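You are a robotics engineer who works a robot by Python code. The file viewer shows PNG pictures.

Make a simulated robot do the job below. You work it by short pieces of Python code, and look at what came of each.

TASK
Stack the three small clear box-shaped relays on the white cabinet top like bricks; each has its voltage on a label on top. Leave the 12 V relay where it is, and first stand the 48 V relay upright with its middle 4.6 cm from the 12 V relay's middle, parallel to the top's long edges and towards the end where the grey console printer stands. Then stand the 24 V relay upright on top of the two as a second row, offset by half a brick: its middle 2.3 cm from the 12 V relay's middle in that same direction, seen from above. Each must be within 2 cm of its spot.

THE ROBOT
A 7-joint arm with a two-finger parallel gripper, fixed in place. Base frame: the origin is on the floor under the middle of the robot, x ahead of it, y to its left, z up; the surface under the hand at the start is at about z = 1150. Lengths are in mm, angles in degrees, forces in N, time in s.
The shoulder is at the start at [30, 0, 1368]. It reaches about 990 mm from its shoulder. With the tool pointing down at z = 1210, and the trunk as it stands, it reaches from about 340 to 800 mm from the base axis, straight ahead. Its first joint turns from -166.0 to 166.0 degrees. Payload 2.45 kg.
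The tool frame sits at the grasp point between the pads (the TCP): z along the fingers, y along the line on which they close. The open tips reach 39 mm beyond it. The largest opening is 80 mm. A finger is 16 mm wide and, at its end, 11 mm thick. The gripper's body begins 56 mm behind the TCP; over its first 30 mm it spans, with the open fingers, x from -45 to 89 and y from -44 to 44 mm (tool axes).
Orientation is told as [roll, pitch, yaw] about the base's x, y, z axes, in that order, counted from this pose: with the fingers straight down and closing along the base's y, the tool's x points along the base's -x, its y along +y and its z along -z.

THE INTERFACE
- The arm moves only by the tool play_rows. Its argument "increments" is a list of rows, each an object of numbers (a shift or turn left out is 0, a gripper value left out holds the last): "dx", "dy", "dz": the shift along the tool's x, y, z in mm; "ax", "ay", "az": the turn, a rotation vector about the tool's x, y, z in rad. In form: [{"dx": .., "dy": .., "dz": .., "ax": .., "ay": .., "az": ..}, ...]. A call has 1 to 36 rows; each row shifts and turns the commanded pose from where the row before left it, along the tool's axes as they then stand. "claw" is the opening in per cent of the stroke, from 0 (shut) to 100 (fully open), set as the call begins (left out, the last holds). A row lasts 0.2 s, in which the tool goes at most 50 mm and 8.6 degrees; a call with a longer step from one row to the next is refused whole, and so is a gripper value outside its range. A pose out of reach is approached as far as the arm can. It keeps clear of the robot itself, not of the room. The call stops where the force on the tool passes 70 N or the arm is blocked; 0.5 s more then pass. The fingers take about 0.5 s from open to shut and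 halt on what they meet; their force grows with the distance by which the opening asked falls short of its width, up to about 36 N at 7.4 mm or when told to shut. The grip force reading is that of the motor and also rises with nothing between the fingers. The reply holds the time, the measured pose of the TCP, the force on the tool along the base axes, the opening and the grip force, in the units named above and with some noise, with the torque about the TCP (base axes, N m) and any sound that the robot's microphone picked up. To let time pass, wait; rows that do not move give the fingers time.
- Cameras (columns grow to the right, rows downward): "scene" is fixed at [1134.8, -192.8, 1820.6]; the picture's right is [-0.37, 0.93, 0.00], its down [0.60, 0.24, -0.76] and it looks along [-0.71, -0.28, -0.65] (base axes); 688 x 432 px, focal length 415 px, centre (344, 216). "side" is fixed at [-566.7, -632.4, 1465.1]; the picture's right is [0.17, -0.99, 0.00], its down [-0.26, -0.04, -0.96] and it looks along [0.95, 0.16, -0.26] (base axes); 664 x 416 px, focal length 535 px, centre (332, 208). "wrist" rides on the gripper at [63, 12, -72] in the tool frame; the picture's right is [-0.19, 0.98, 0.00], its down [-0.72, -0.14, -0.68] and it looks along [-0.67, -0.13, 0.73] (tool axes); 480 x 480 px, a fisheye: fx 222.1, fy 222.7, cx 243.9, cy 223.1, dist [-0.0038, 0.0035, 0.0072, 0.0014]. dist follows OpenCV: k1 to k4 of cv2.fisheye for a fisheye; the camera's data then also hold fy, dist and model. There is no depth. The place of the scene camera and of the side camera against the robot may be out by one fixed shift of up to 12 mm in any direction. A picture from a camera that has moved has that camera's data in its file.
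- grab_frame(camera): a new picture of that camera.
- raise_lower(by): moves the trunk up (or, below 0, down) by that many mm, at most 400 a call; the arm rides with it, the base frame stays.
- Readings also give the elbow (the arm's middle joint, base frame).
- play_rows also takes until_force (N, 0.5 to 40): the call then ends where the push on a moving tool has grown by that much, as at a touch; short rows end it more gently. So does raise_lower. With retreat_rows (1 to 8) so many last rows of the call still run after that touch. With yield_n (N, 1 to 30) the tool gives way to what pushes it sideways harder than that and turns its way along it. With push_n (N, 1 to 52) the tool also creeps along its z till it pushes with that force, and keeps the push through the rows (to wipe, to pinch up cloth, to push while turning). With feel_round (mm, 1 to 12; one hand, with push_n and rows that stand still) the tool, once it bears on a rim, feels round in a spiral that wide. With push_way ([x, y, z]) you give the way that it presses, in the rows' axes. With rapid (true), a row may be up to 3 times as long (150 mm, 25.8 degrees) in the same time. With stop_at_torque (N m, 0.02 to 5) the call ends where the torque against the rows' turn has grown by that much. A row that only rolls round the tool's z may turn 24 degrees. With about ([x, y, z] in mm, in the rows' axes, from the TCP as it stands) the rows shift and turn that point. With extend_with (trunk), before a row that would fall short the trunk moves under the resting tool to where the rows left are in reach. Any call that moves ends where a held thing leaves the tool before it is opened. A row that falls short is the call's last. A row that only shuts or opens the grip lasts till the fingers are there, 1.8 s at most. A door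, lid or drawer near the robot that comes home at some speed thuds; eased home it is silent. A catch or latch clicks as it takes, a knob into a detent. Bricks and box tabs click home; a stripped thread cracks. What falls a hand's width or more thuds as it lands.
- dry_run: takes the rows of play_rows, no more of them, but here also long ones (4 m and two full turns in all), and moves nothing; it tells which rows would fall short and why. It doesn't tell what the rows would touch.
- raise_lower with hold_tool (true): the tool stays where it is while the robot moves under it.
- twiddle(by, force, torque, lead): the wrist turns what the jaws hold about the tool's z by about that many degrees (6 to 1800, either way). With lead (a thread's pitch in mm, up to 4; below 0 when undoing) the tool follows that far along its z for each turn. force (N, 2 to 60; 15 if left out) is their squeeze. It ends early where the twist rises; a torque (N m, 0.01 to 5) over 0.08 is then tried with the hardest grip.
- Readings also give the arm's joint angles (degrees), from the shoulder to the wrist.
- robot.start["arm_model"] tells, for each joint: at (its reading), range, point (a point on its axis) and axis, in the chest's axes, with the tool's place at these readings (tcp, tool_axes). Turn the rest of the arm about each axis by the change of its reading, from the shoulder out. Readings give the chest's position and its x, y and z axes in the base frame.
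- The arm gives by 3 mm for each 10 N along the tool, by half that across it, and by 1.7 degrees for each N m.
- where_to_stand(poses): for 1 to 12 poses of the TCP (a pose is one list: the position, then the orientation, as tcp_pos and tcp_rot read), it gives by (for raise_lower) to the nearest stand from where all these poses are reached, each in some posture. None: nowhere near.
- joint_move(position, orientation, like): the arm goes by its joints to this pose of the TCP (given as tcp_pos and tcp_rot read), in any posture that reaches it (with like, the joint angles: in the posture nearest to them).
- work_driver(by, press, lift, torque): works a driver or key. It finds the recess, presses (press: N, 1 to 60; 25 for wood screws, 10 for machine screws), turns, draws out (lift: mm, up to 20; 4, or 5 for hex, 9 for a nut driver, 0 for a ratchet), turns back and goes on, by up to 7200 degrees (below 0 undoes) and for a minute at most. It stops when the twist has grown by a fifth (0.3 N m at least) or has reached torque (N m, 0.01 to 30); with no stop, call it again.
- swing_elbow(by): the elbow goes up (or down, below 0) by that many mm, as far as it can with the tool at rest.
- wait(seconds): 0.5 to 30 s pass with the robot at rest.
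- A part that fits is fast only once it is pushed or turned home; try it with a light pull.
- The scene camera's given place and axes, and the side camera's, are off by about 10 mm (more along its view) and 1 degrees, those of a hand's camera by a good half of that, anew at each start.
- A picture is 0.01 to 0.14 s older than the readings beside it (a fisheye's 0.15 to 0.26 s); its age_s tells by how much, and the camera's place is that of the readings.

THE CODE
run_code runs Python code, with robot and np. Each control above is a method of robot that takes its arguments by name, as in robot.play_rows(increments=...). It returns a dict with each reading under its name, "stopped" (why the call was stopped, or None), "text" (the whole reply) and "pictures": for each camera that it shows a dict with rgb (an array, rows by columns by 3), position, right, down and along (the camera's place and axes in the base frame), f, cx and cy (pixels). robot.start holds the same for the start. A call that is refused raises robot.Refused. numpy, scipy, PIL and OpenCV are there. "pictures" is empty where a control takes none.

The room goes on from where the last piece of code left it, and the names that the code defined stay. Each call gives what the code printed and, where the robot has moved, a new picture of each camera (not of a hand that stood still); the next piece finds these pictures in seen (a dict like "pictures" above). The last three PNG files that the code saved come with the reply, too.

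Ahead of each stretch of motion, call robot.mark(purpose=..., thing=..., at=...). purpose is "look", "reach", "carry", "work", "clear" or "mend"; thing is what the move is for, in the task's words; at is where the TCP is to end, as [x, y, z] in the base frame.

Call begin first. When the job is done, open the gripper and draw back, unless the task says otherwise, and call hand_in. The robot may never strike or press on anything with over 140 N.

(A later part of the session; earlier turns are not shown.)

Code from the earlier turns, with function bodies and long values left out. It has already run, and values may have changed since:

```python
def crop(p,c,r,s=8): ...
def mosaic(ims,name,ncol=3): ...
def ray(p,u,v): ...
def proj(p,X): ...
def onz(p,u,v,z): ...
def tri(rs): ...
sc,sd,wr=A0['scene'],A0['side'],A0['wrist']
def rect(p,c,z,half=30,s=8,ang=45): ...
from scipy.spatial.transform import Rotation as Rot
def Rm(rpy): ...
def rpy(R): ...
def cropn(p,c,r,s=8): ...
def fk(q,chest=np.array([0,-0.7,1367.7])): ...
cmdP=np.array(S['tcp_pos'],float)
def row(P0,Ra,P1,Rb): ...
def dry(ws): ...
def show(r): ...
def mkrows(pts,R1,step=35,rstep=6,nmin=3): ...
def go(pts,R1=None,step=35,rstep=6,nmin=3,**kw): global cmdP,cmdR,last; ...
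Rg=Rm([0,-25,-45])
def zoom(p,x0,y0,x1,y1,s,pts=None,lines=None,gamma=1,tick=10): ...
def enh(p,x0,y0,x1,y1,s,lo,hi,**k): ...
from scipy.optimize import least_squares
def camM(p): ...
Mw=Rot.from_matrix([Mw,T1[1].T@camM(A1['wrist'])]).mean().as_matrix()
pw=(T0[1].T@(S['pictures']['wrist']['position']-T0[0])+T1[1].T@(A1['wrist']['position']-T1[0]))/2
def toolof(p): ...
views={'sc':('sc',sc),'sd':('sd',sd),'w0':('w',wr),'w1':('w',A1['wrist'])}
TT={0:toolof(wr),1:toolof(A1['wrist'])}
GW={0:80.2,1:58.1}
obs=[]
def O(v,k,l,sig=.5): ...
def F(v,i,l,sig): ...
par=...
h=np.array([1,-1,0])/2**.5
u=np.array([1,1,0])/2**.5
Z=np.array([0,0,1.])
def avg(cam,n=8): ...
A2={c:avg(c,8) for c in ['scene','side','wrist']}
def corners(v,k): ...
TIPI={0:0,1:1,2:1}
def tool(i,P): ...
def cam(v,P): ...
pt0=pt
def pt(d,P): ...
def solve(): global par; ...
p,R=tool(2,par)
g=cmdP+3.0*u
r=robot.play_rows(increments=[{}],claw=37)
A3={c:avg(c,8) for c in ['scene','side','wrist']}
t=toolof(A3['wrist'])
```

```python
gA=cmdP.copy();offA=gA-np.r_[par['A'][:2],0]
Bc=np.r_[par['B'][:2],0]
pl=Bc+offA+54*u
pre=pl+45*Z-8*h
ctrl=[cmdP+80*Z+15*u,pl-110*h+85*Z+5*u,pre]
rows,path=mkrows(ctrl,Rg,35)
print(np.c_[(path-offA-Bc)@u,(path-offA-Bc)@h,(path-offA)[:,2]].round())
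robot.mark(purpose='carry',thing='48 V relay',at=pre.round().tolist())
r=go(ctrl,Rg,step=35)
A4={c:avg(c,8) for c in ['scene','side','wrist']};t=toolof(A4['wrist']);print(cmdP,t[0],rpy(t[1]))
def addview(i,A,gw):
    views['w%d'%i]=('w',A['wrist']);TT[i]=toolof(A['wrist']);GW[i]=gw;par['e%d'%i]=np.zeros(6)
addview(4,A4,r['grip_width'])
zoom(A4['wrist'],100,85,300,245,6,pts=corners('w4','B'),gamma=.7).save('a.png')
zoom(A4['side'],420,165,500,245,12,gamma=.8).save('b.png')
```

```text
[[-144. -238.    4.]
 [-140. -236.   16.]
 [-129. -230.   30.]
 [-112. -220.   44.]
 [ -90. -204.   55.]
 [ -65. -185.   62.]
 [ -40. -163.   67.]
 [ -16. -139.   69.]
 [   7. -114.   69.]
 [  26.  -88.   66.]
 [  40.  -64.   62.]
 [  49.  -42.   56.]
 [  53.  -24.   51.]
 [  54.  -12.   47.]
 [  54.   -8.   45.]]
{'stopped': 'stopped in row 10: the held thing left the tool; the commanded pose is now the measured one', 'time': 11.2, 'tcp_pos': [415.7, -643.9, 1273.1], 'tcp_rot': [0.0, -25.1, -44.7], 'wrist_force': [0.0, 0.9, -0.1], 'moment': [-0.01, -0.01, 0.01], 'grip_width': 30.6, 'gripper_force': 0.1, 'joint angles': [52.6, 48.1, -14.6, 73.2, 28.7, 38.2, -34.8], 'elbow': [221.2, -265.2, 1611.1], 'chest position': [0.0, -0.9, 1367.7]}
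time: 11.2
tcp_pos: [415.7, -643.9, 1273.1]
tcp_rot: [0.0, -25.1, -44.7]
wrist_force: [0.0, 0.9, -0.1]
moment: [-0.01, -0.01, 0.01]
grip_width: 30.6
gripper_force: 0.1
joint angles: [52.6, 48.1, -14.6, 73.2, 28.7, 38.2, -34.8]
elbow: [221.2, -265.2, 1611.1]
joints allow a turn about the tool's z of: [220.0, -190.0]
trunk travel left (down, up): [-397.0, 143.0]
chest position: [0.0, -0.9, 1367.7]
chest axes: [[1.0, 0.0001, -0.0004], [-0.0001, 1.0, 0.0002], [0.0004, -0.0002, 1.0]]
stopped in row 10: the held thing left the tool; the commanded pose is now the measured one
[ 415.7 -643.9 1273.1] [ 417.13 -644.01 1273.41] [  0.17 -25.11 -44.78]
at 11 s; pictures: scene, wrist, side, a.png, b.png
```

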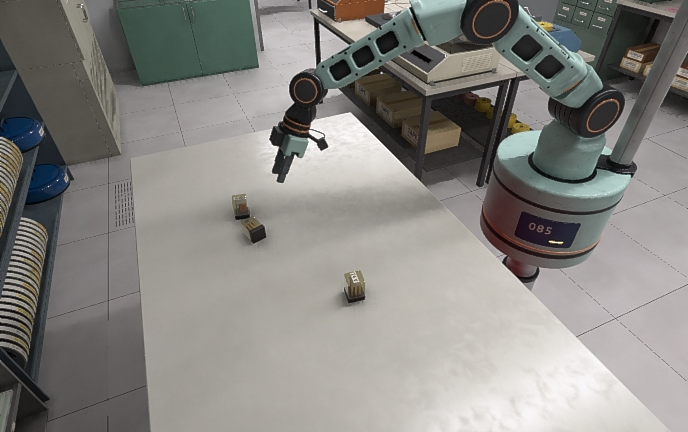

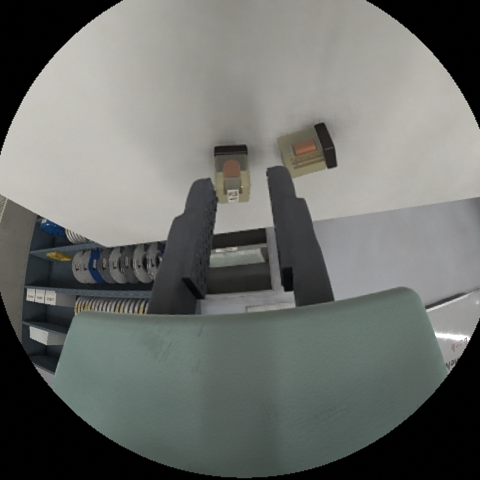

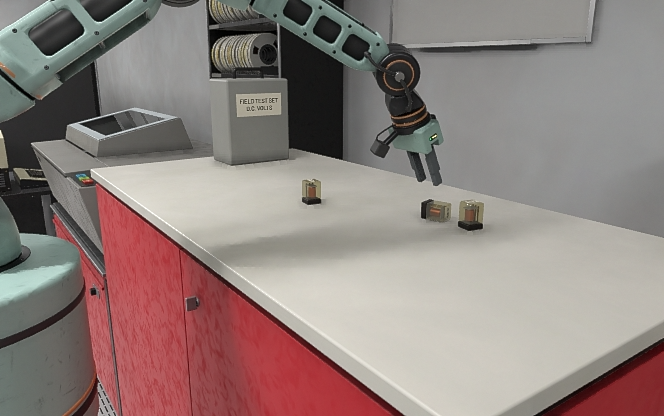

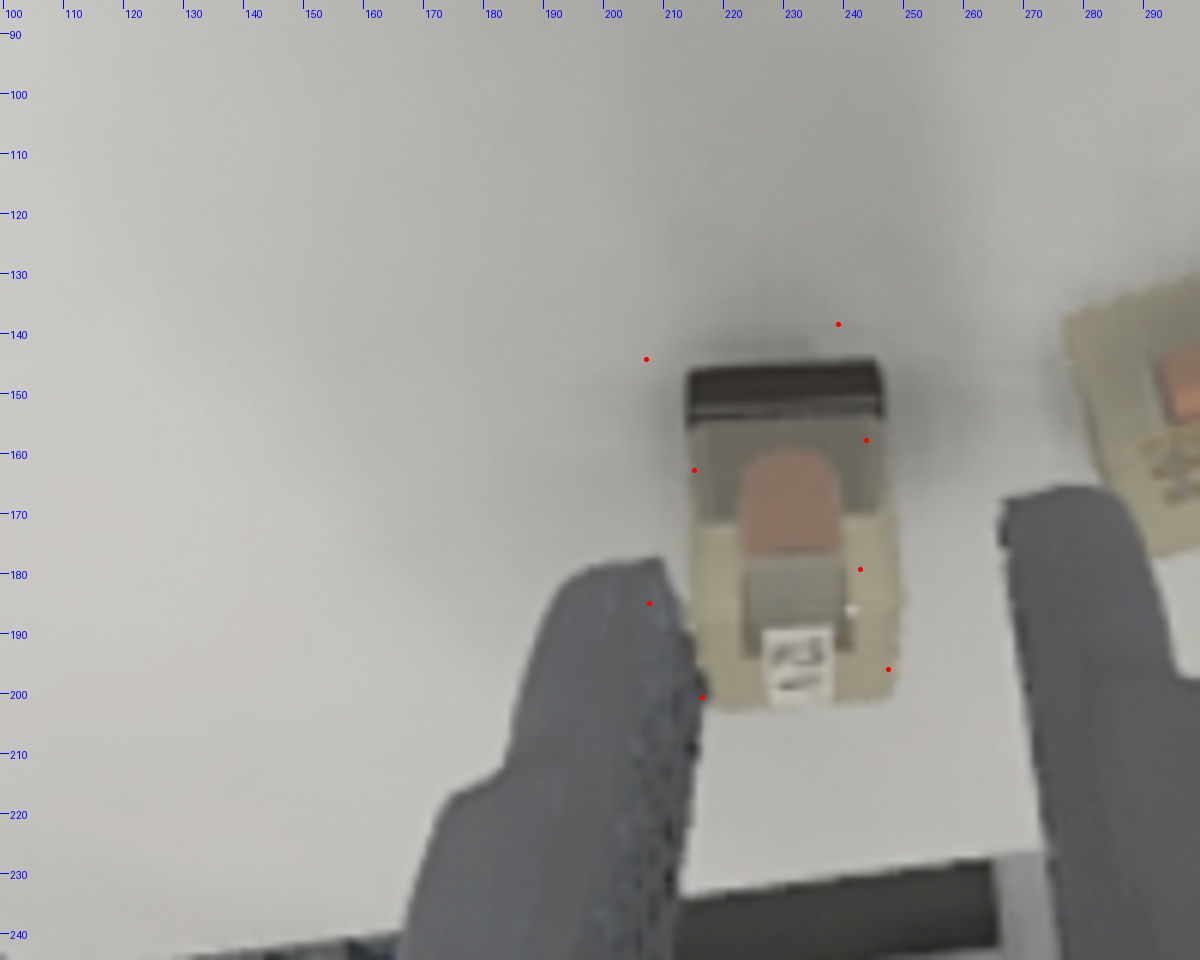

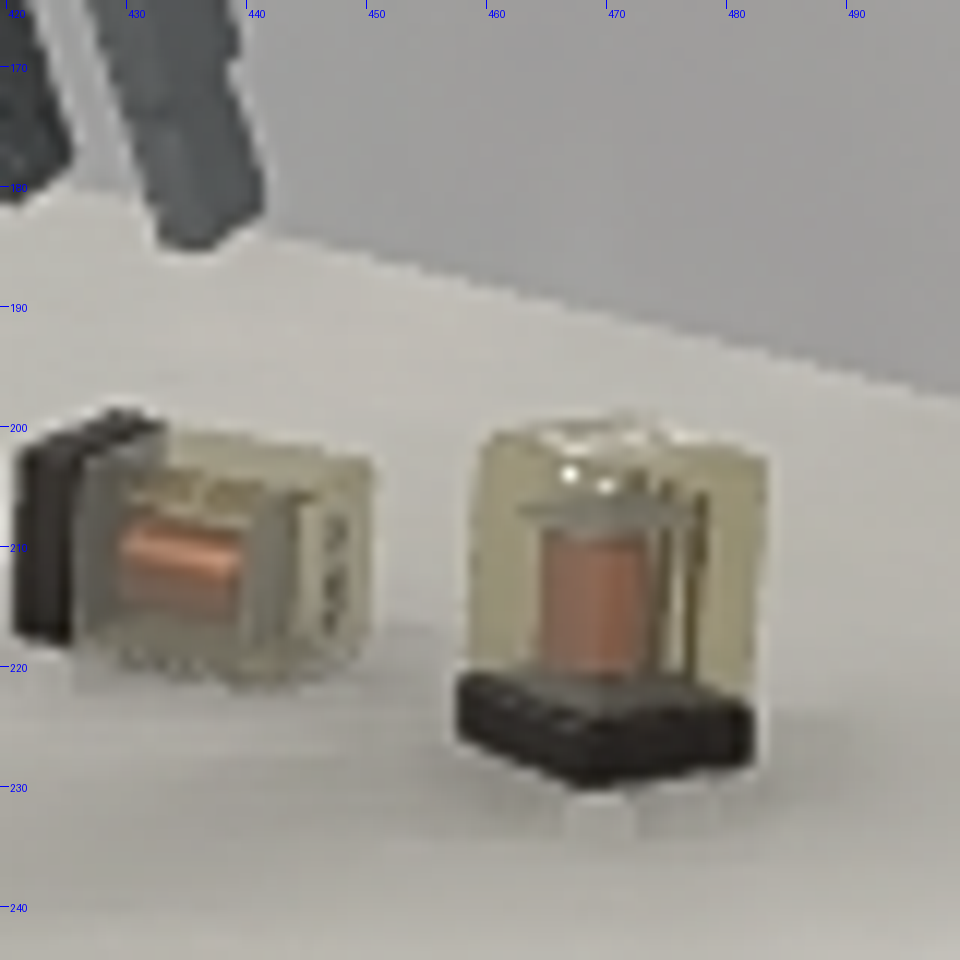

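```python
A4={c:avg(c,8) for c in ['scene','side','wrist']};addview(4,A4,30.6)
zoom(A4['wrist'],200,110,350,215,9,gamma=.7).save('a.png')
mosaic([zoom(A4['scene'],220,188,280,248,12,pts=corners('sc','B'),gamma=.8,tick=5),zoom(A4['side'],405,180,465,240,12,gamma=.8,tick=5)],'b.png',2)
mosaic([enh(A4['wrist'],305,115,365,175,12,90,190,tick=5),enh(A4['scene'],240,218,280,258,18,90,200,tick=5)],'c.png',2)
```

```text
at 11 s; pictures: a.png, b.png, c.png
```

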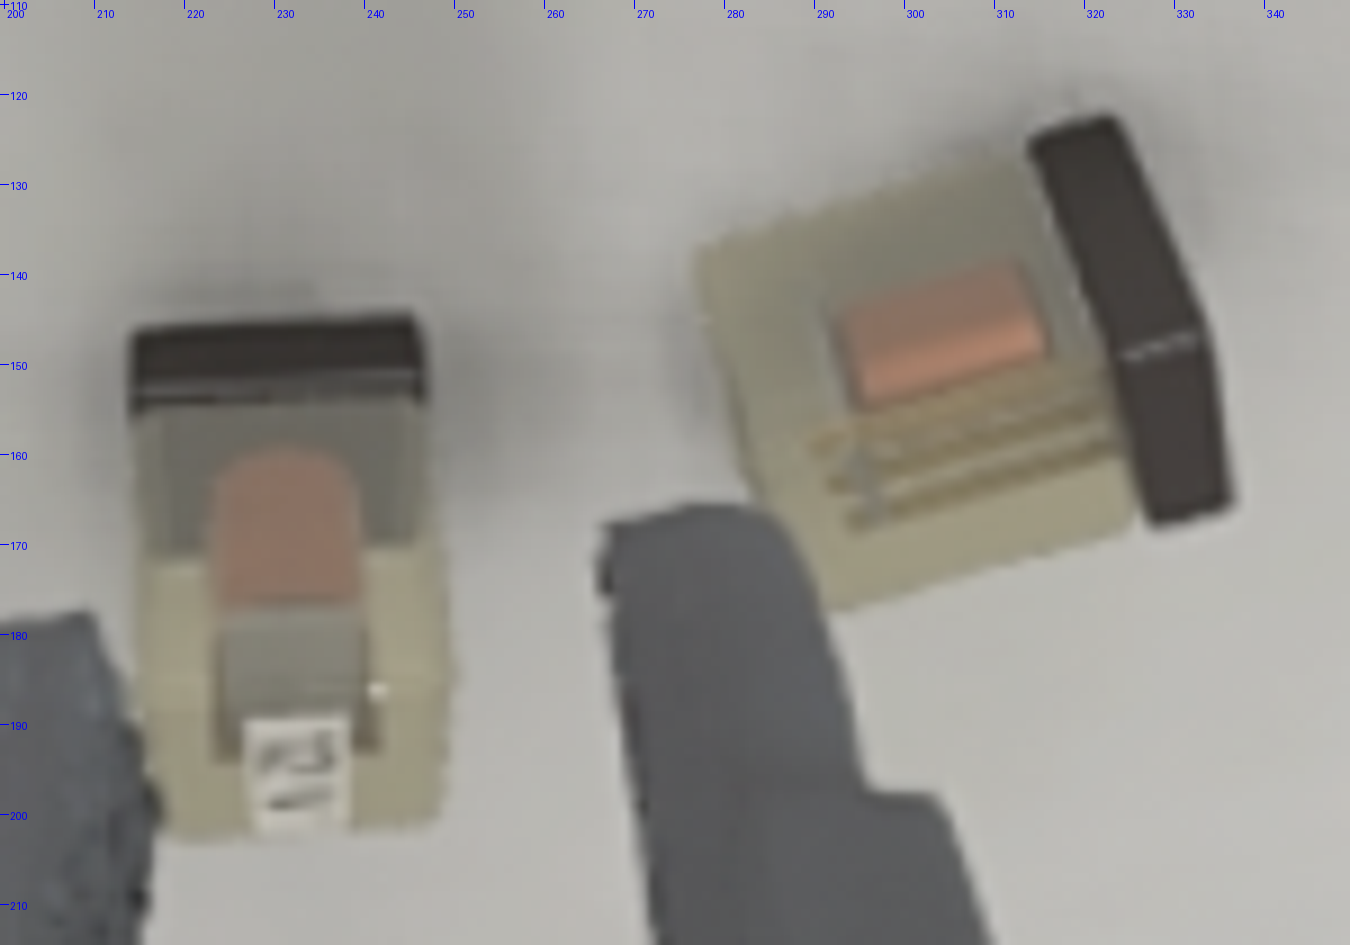

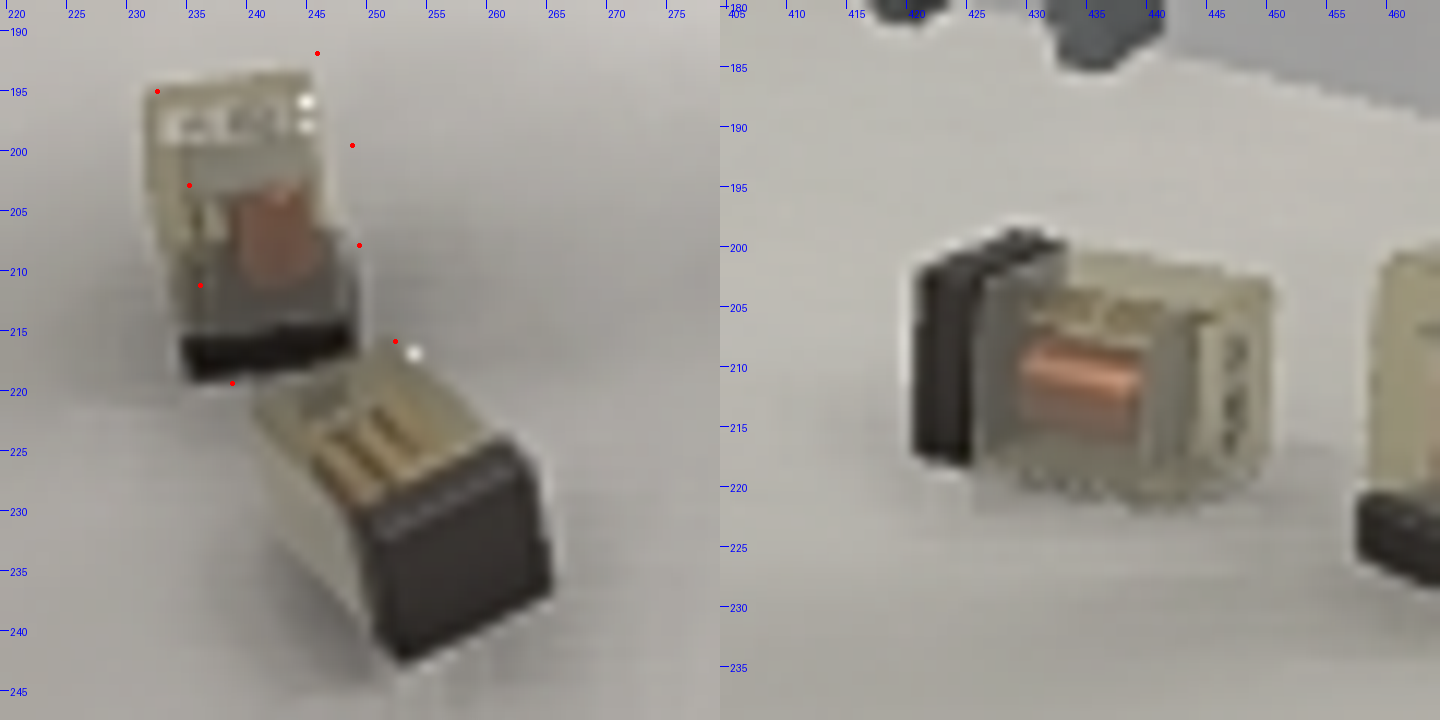

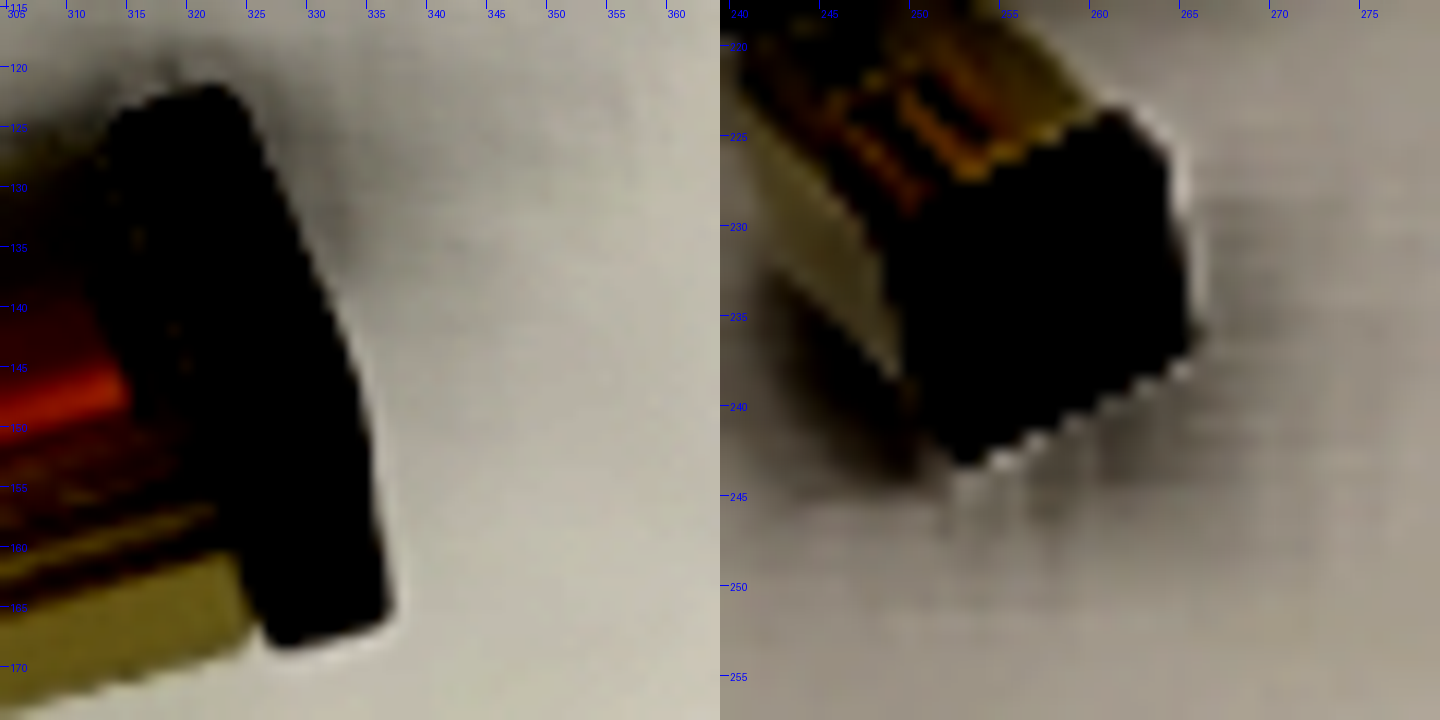

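```python
robot.mark(purpose='mend',thing='48 V relay',at=cmdP.round().tolist())
r=robot.wait(seconds=1);show(r)
A4={c:avg(c,8) for c in ['scene','side','wrist']};addview(4,A4,30.6)
zoom(A4['wrist'],200,110,350,215,9,gamma=.7,pts=corners('w4','B')).save('a.png')
mosaic([zoom(A4['scene'],220,188,280,248,12,pts=corners('sc','B'),gamma=.8,tick=5),zoom(A4['side'],415,180,487,252,10,gamma=.8,tick=5)],'b.png',2)
```

```text
{'stopped': None, 'time': 12.2, 'tcp_pos': [415.5, -644.1, 1273.2], 'tcp_rot': [0.1, -25.1, -44.7], 'wrist_force': [-0.4, -0.1, -0.9], 'moment': [0.02, 0.0, -0.02], 'grip_width': 30.6, 'gripper_force': 0.1, 'joint angles': [52.6, 48.1, -14.6, 73.1, 28.7, 38.2, -34.8], 'elbow': [222.7, -264.9, 1611.9], 'chest position': [-0.1, -0.8, 1367.7]}
at 12 s; pictures: scene, wrist, side, a.png, b.png
```

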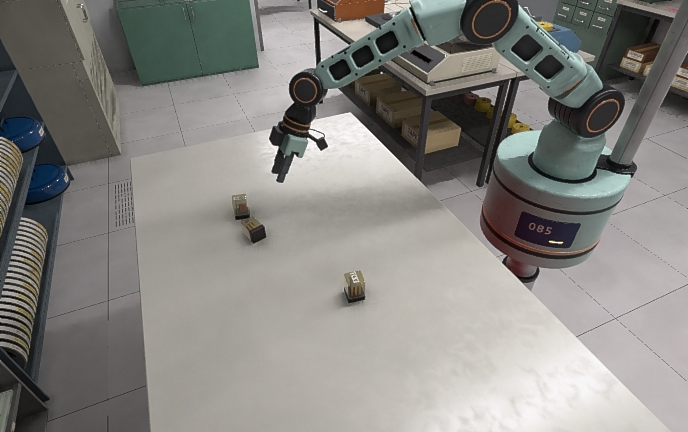

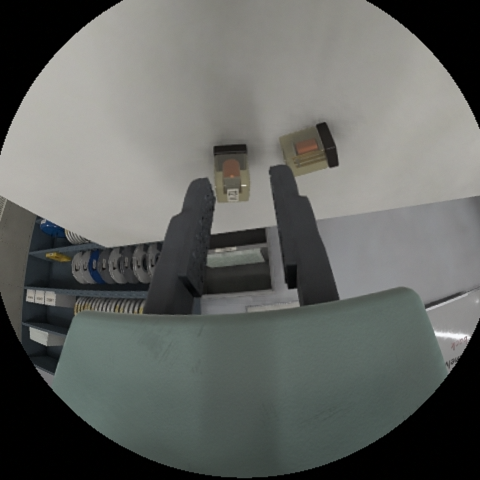

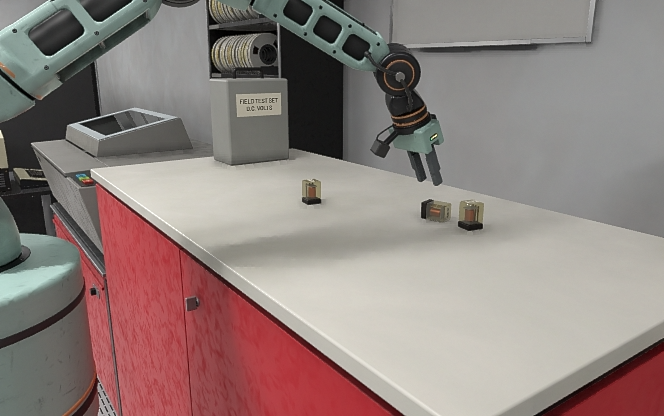

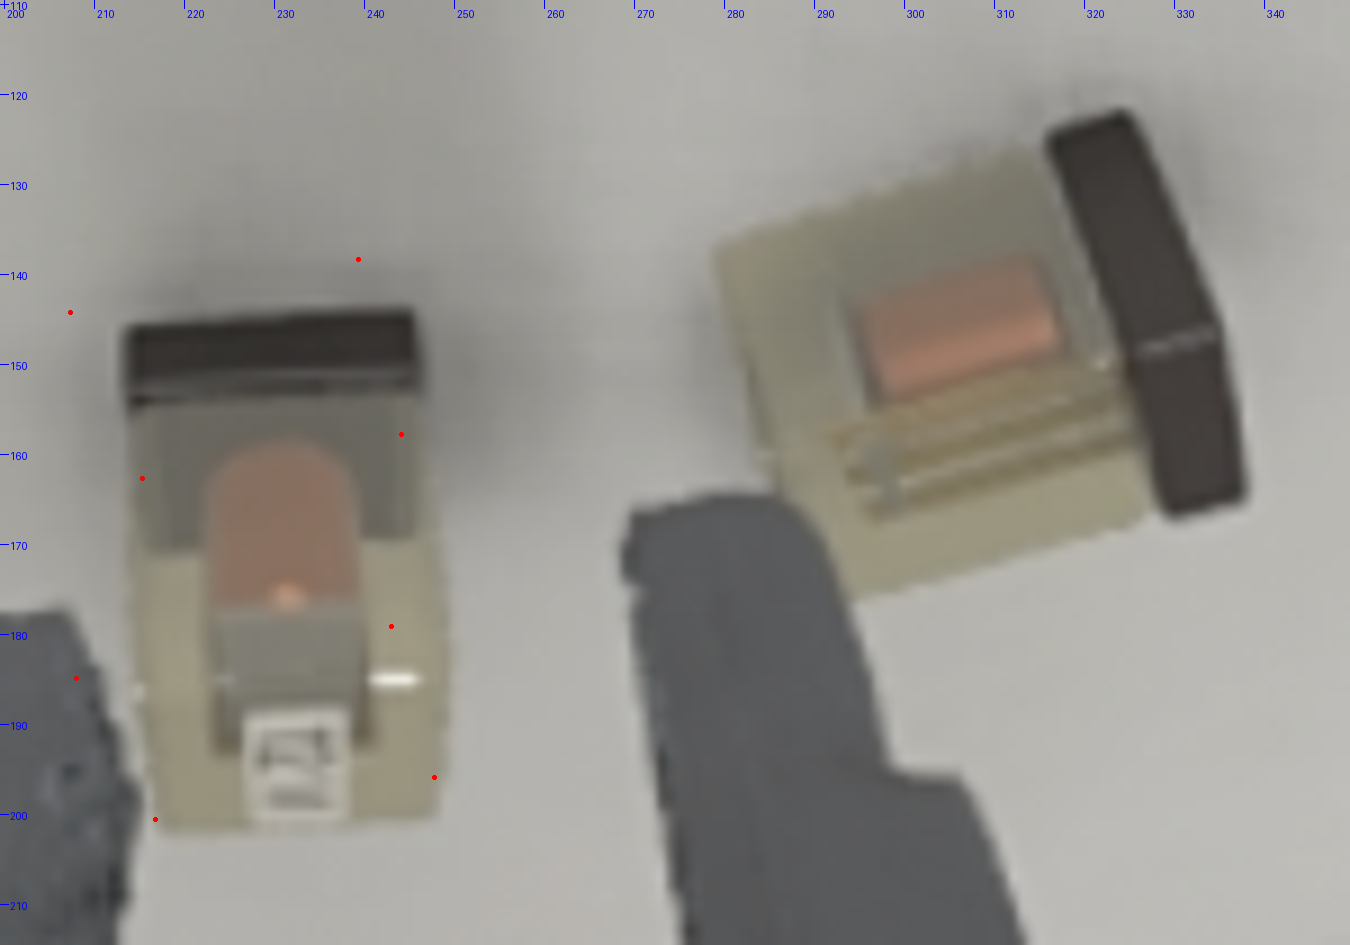

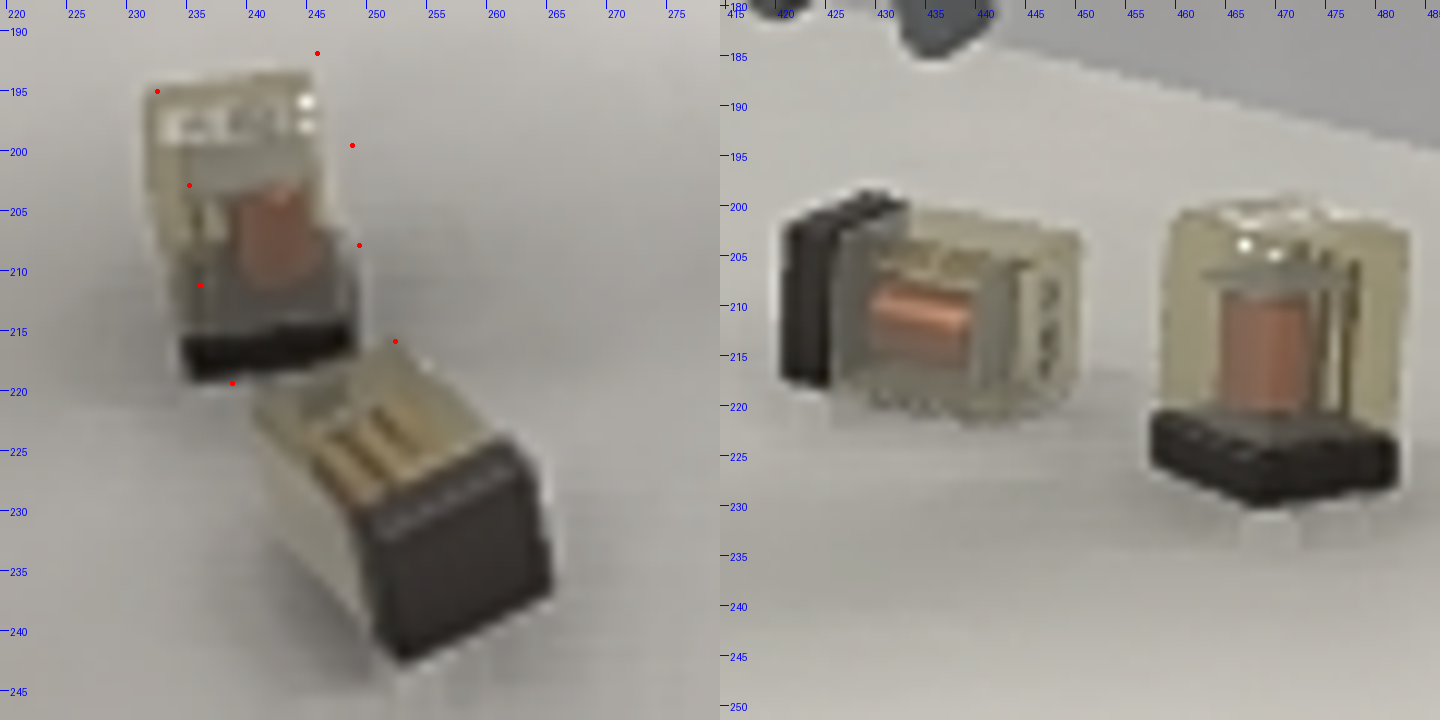

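```python
pt1=pt
RB={'B2':Rot.from_euler('z',-50,degrees=True).as_matrix(),'A2':np.array([Z,-h,-u]).T}
def pose6(k,P=None):
    P=P or par
    return P[k][:3],Rot.from_rotvec(np.radians(P[k][3:])).as_matrix()@RB[k]
def pt(d,P):
    if d[0]=='r' and d[1] in RB:
        _,k,sx,sy,l=d;D=P['dim'];H=D[4]-D[5];c,R=pose6(k,P)
        return c+R@(np.array([sx*D[0]/2,sy*D[1]/2,H/2]) if l=='t' else np.array([sx*D[2]/2,sy*D[3]/2,-H/2]))
    return pt1(d,P)
par['B2']=np.array([475,-738,1175,0,0,0.]);par['A2']=np.array([520,-660,1167,0,0,0.])
O('w4','B2',[(-1,-1,'b',213.2,145.5),(-1,1,'b',245.6,143.3),(1,-1,'t',217,202.3),(1,1,'t',248.3,200.8),(-1,1,'t',250,184.7),(-1,-1,'t',213.5,185.5)],.7)
O('sc','B2',[(1,-1,'t',231.3,194.6),(-1,-1,'t',245.3,193.3),(1,1,'b',235,219.5),(-1,1,'b',249.3,217.5)])
O('sd','B2',[(-1,1,'t',459.7,200.5),(1,-1,'t',483.6,202.5),(-1,1,'b',457.5,225.8),(-1,-1,'b',468.5,230.6),(1,-1,'b',482.3,228.2)])
O('w4','A2',[(-1,1,'b',325,121.3),(1,1,'b',335,146.5),(1,-1,'b',338.5,165.5),(-1,1,'t',278.3,136.5)],.7)
O('sc','A2',[(-1,-1,'b',253,243.3),(-1,1,'b',265.7,236.8),(1,1,'b',263.8,226),(1,-1,'t',240,220.5),(1,1,'t',252.3,215.3)])
O('sd','A2',[(-1,1,'b',420.5,217.7),(1,1,'b',420.8,202),(1,-1,'b',429,198.3),(1,-1,'t',450.8,202.5),(1,-1,'t',450.2,218.7)])
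solve()
for k in RB:
    c,R=pose6(k);print(k,c,c@u,c@h,'\n',R.round(3),Rot.from_matrix(R).as_euler('xyz',degrees=True))
print(np.r_[par['B'][:2],0]@u,np.r_[par['B'][:2],0]@h)
```

```text
sc [ 1.4  -1.55  2.83  0.04 -0.1   0.65] +- [5.21 4.92 6.42 0.19 0.23 0.19]
sd [ 2.48  1.49 -6.5   0.07 -0.24 -0.15] +- [5.   4.69 6.12 0.12 0.18 0.11]
w [ 1.32  2.44 -0.17 -0.28  0.39 -0.09] +- [0.57 0.8  0.9  0.21 0.22 0.16]
sh [-4.33 -2.19 -0.31] +- [5.3  4.38 4.59]
A [ 200.56 -666.98  -44.66] +- [0.94 0.96 0.45]
B [ 472.94 -731.92  -45.93] +- [1.52 1.35 1.08]
C [ 615.39 -382.72   37.55] +- [1.75 1.14 0.93]
dim [  32.98   33.71   34.43   34.7  1201.41 1149.5 ] +- [0.43 0.32 0.46 0.37 1.12 1.26]
tip [38.93 32.05] +- [0.69 1.02]
fx [0.04 6.75] +- [0.3  0.26]
e0 [ 0.24 -0.66  0.01 -0.19 -0.04 -0.  ] +- [0.95 0.95 0.82 0.17 0.17 0.16]
e1 [ 1.21  0.97  0.31  0.08 -0.08  0.13] +- [0.87 0.81 0.72 0.19 0.17 0.18]
e2 [-0.76  0.36  0.41  0.04 -0.03  0.14] +- [0.81 0.75 0.71 0.18 0.16 0.17]
e4 [-0.49 -0.58 -0.77 -0.08  0.12 -0.01] +- [0.91 0.85 0.82 0.19 0.2  0.19]
B2 [ 476.64 -736.1  1175.36   -0.34   -0.69   -5.84] +- [1.33 1.38 1.27 0.59 0.88 1.05]
A2 [ 531.05 -668.84 1166.57   -0.16   -0.54   16.01] +- [1.51 1.25 1.29 0.72 1.25 0.87]
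rms 2.2837621603572593
('w1', ('f', 1, -1, 1, 0), (293.2, 174), 1.0) [0.2  2.54]
('sd', ('r', 'A2', 1, -1, 't'), (450.2, 218.7), 0.5) [  1.37 -31.79]
B2 [ 476.64 -736.1  1175.36] -183.46663094288166 857.5420792354622 
 [[ 0.56  0.83 -0.01]
 [-0.83  0.56  0.01]
 [ 0.01  0.01  1.  ]] [  0.35  -0.68 -55.84]
A2 [ 531.05 -668.84 1166.57] -97.43556689102954 848.4489122805194 
 [[-0.01 -0.88 -0.48]
 [ 0.    0.48 -0.88]
 [ 1.   -0.01 -0.  ]] [-110.15  -89.44  171.16]
-183.13083270504592 851.9667134759318
at 12 s; pictures: none, as the robot has not moved
```

```python
obs[-1]=('sd',('r','A2',-1,-1,'t'),(450.2,218.7),.5);solve()
def toolcam():
    c=par['w'];q=dict(wr);q['position']=pw+Mw@c[:3];M=Mw@Rot.from_rotvec(np.radians(c[3:])).as_matrix();q['right'],q['down'],q['along']=M.T;return q
tc=toolcam()
def onx(uv,x):
    o,d=ray(tc,*uv);return o+d*(x-o[0])/d[0]
for n,uv in [('L tip',(203.5,176.5)),('R tip',(273.5,164)),('R outer tip',(293,165)),('R step in',(303,192.5)),('R step out',(312,193.5)),('L step in',(177.5,212)),('L step out',(168,215))]:print(n,onx(uv,6.75))
ls=[]
for sy in(-1,1):
  for sx in(-1,1):
    P=[proj(tc,[sx*6.75,sy*17.5,z]) for z in np.linspace(-35,25,13)];ls+=list(zip(P[:-1:2],P[1::2]))
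zoom(A3['wrist'],130,150,360,325,6,gamma=.55,lines=ls).save('a.png')
```

```text
sc [ 1.45 -1.76  2.6   0.03 -0.09  0.66] +- [5.21 4.92 6.41 0.19 0.23 0.19]
sd [ 2.65  1.6  -6.17  0.07 -0.25 -0.15] +- [5.01 4.7  6.11 0.12 0.18 0.11]
w [ 1.31  2.41 -0.2  -0.29  0.4  -0.09] +- [0.57 0.8  0.9  0.21 0.22 0.16]
sh [-4.32 -2.32 -0.24] +- [5.29 4.39 4.59]
A [ 200.56 -666.96  -44.64] +- [0.94 0.96 0.45]
B [ 472.98 -731.85  -45.92] +- [1.52 1.35 1.07]
C [ 615.41 -382.69   37.55] +- [1.74 1.14 0.93]
dim [  33.21   33.72   34.41   34.71 1201.43 1149.49] +- [0.42 0.32 0.46 0.37 1.12 1.26]
tip [38.93 32.06] +- [0.69 1.02]
fx [0.04 6.75] +- [0.3  0.26]
e0 [ 0.22 -0.66 -0.01 -0.19 -0.03 -0.  ] +- [0.94 0.95 0.82 0.17 0.17 0.16]
e1 [ 1.21  0.99  0.32  0.08 -0.08  0.13] +- [0.87 0.81 0.72 0.19 0.17 0.18]
e2 [-0.77  0.39  0.43  0.03 -0.03  0.14] +- [0.81 0.75 0.71 0.18 0.16 0.17]
e4 [-0.46 -0.63 -0.78 -0.08  0.11 -0.02] +- [0.91 0.85 0.82 0.19 0.2  0.19]
B2 [ 476.63 -736.07 1175.41   -0.29   -0.65   -5.87] +- [1.33 1.39 1.27 0.59 0.88 1.04]
A2 [ 531.07 -668.94 1166.69   -0.28   -0.27   15.97] +- [1.51 1.25 1.29 0.67 1.24 0.87]
rms 0.5303689276686987
('w1', ('f', 1, -1, 1, 0), (293.2, 174), 1.0) [0.17 2.54]
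L tip [  6.75 -18.12  24.66]
R tip [ 6.75 18.43 25.28]
R outer tip [ 6.75 27.75 21.57]
R step in [ 6.75 27.68 -1.72]
R step out [ 6.75 31.13 -3.17]
L step in [  6.75 -26.38  -1.87]
L step out [  6.75 -30.89  -2.83]
at 12 s; pictures: a.png
```

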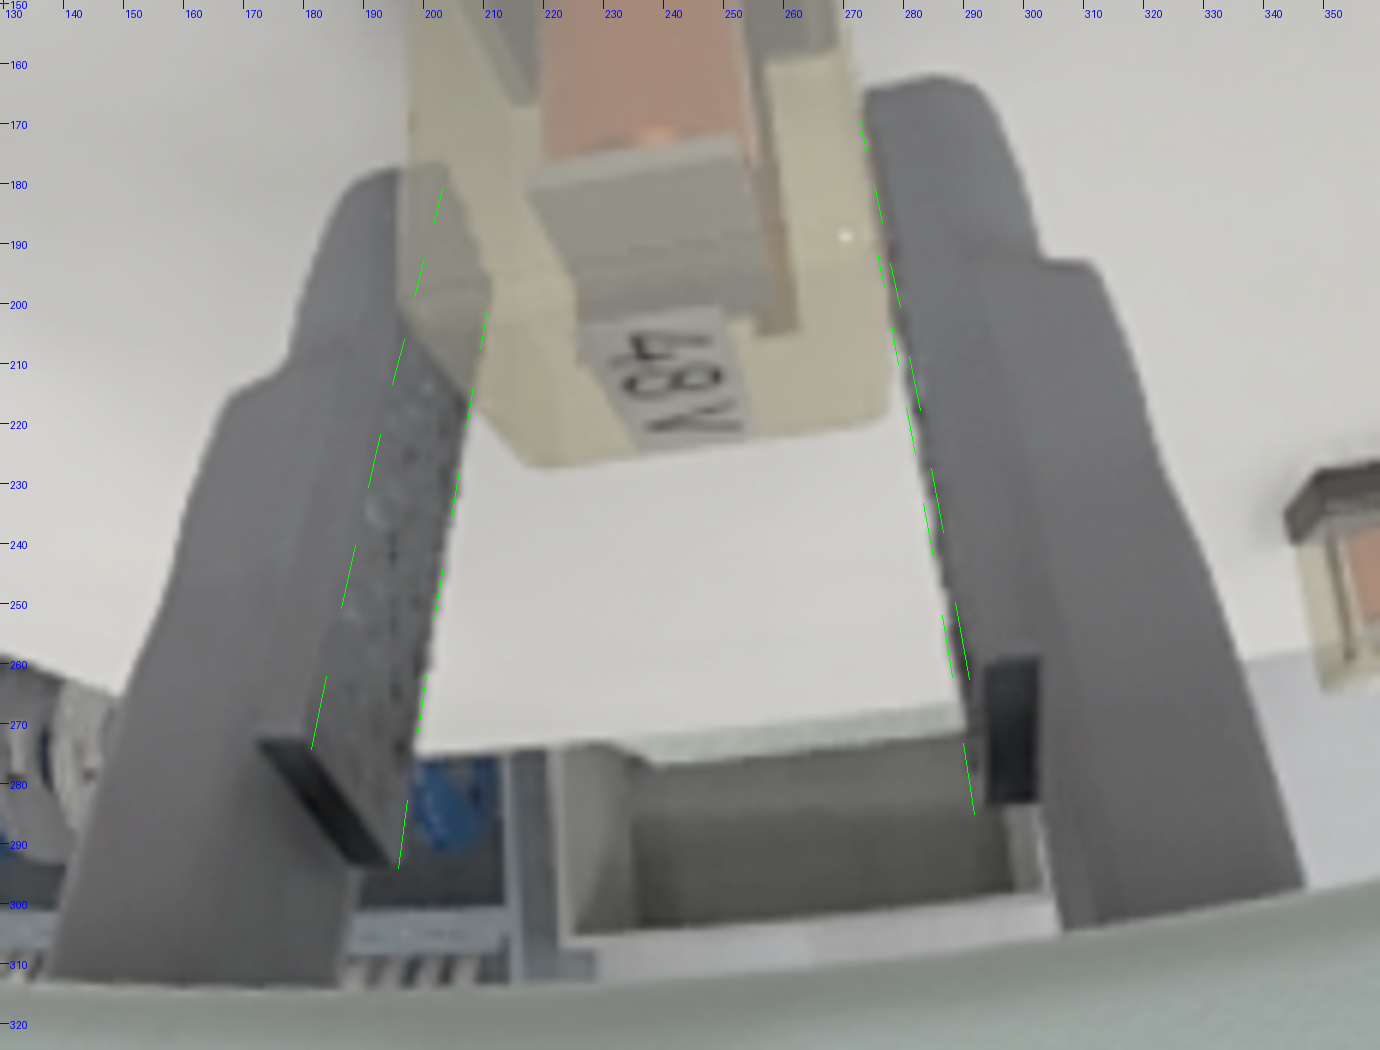

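```python
cA,RA=pose6('A2');azA=np.degrees(np.arctan2(-RA[1,2],-RA[0,2]));print(azA)
R1=Rm([0,-30,azA-90]);g1=cA-23*R1[:,2];pre1=g1-42*R1[:,2]
c2=np.array([490,-520,cA[2]]);R1b=Rm([0,-30,-45]);s1=c2-23*R1b[:,2]
R2=Rm([0,55,-135]);g2=c2-12*R2[:,2];print(R2.round(2))
R3=Rm([0,-35,-135]);R4=Rm([0,-35,-55])
cB,RBm=pose6('B2');tgt=cB+53*u;g4=tgt-12*R4[:,2]
seq=[(pre1,R1),(g1,R1),(g1+15*Z,R1),(s1+15*Z,R1b),(s1,R1b),(s1+60*Z,R1b),(g2+75*Z-20*u,R2),(g2,R2),(g2+35*Z,R2),(g4+25*Z-70*h,R4),(g4,R4)]
print(dry(seq))
rows,path=mkrows([pre1-30*R1[:,2]+10*Z,pre1],R1,25);print(path.round(),g1)
```

```text
60.96569489677936
[[ 0.41  0.71  0.58]
 [ 0.41 -0.71  0.58]
 [ 0.82  0.   -0.57]]
every row is in reach
[[ 421. -644. 1272.]
 [ 436. -645. 1268.]
 [ 456. -646. 1262.]
 [ 476. -647. 1253.]
 [ 492. -650. 1240.]
 [ 500. -652. 1228.]
 [ 503. -653. 1223.]] [ 521.02 -663.36 1186.61]
at 12 s; pictures: scene, wrist, side
```

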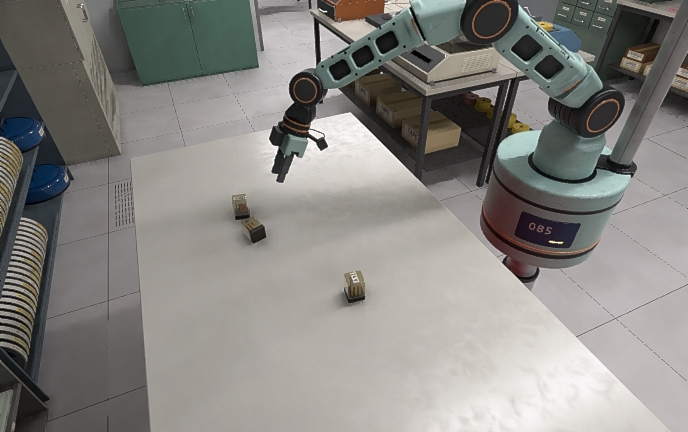

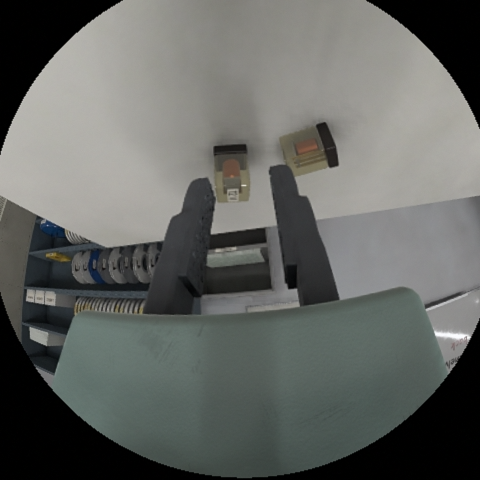

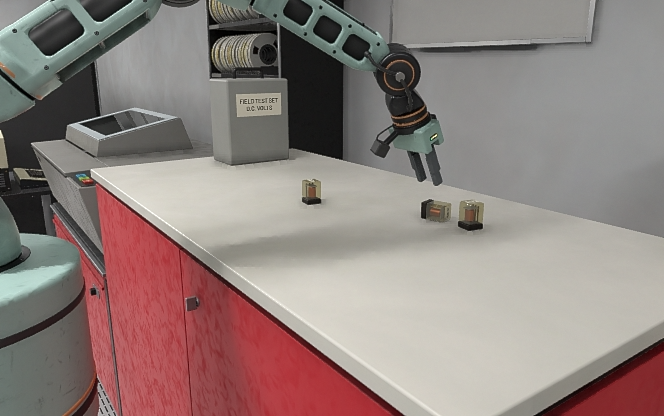

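```python
robot.mark(purpose='mend',thing='48 V relay',at=g1.round().tolist())
r=go([pre1-30*R1[:,2]+10*Z,pre1],R1,step=25,claw=83)
A5={c:avg(c,8) for c in ['scene','side','wrist']};addview(5,A5,r['grip_width']);print(cmdP,TT[5][0],rpy(TT[5][1]))
zoom(A5['wrist'],100,95,330,260,6,gamma=.7,pts=corners('w5','A2')+corners('w5','B2')).save('a.png')
```

```text
{'stopped': None, 'time': 14.0, 'tcp_pos': [503.4, -654.4, 1223.2], 'tcp_rot': [0.3, -29.9, -29.2], 'wrist_force': [0.3, 0.1, -0.1], 'moment': [0.02, 0.01, 0.01], 'grip_width': 66.5, 'gripper_force': 0.1, 'joint angles': [55.3, 59.1, -4.9, 59.3, 29.6, 38.2, -47.4], 'elbow': [235.4, -304.1, 1542.1], 'chest position': [-0.3, -1.0, 1367.7]}
[ 502.66 -653.17 1222.98] [ 503.38 -654.2  1222.82] [  0.44 -29.89 -29.16]
at 14 s; pictures: scene, wrist, side, a.png
```

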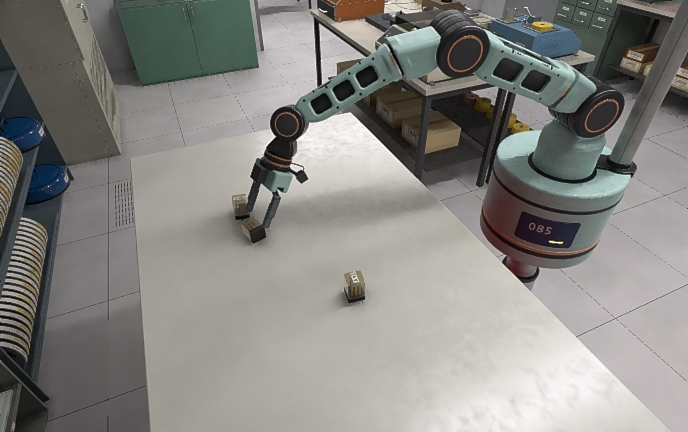

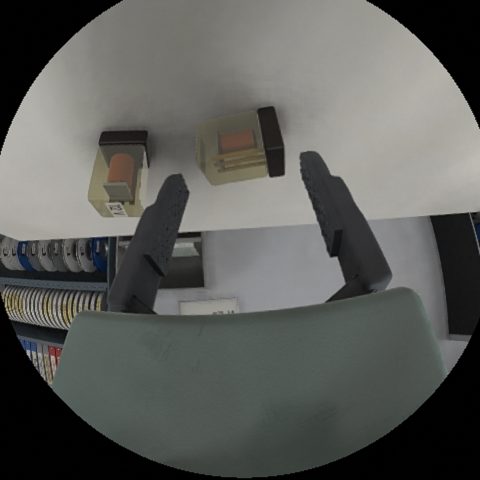

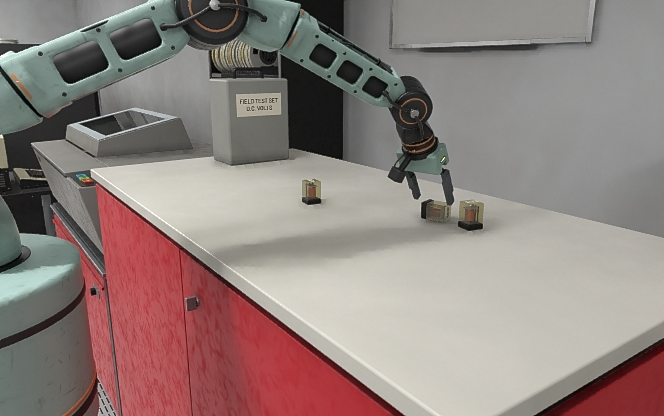

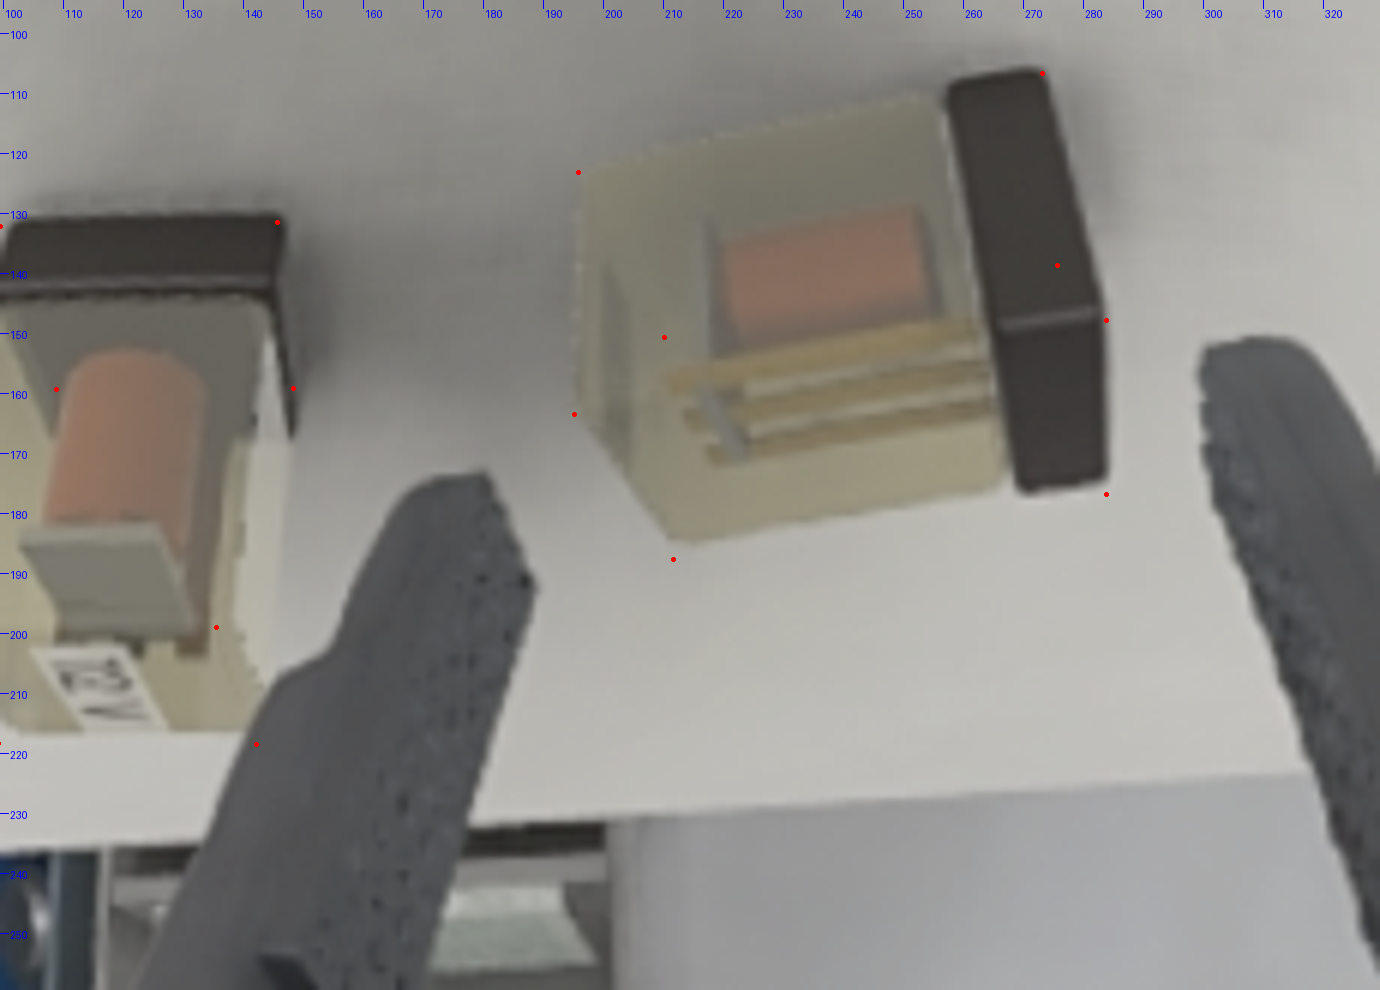

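```python
O('w5','A2',[(-1,1,'b',273.5,105.2),(1,1,'b',283.7,146),(1,-1,'b',284.3,175),(-1,1,'t',195.8,122),(1,1,'t',195,162),(1,-1,'t',212,186)],.7)
O('w5','B2',[(-1,1,'b',147.5,129.8),(-1,-1,'b',101,131)],.7)
import io,contextlib
with contextlib.redirect_stdout(io.StringIO()): solve()
cA,RA=pose6('A2');p,R=tool(5,par);print(cA,par['dim'],R.T@(cA-p),(R.T@RA).round(3))
g1=cmdP+(cA-23.3*R[:,2]-p)
robot.mark(purpose='mend',thing='48 V relay',at=g1.round().tolist())
r=go([g1],step=14)
r=robot.play_rows(increments=[{}],claw=0);show(r)
A6={c:avg(c,6) for c in ['wrist']};print(cmdP,toolof(A6['wrist'])[0])
zoom(A6['wrist'],130,110,350,290,6,gamma=.7).save('a.png')
```

```text
[ 530.92 -668.94 1166.2 ] [  33.16   33.75   34.33   34.8  1201.12 1149.01] [ 1.53  0.34 65.32] [[-0.5   0.87 -0.01]
 [ 0.01 -0.   -1.  ]
 [-0.87 -0.5  -0.  ]]
{'stopped': None, 'time': 15.6, 'tcp_pos': [520.5, -662.7, 1185.4], 'tcp_rot': [0.3, -29.9, -29.2], 'wrist_force': [-0.4, -0.5, 0.4], 'moment': [0.0, 0.01, 0.02], 'grip_width': 66.5, 'gripper_force': 0.1, 'joint angles': [54.7, 65.1, -5.0, 53.0, 29.3, 38.2, -46.1], 'elbow': [248.5, -315.0, 1501.7], 'chest position': [-0.2, -0.7, 1367.7]}
{'stopped': None, 'time': 17.0, 'tcp_pos': [520.9, -662.8, 1185.6], 'tcp_rot': [0.3, -29.9, -29.2], 'wrist_force': [0.1, -0.5, 0.4], 'moment': [0.0, 0.02, 0.0], 'grip_width': 54.6, 'gripper_force': 35.5, 'joint angles': [54.7, 65.1, -5.0, 52.8, 29.2, 38.4, -45.9], 'elbow': [248.5, -315.0, 1501.7], 'chest position': [-0.1, -0.9, 1367.6]}
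[ 520.1  -662.19 1185.79] [ 522.16 -663.58 1186.  ]
at 17 s; pictures: scene, wrist, side, a.png
```

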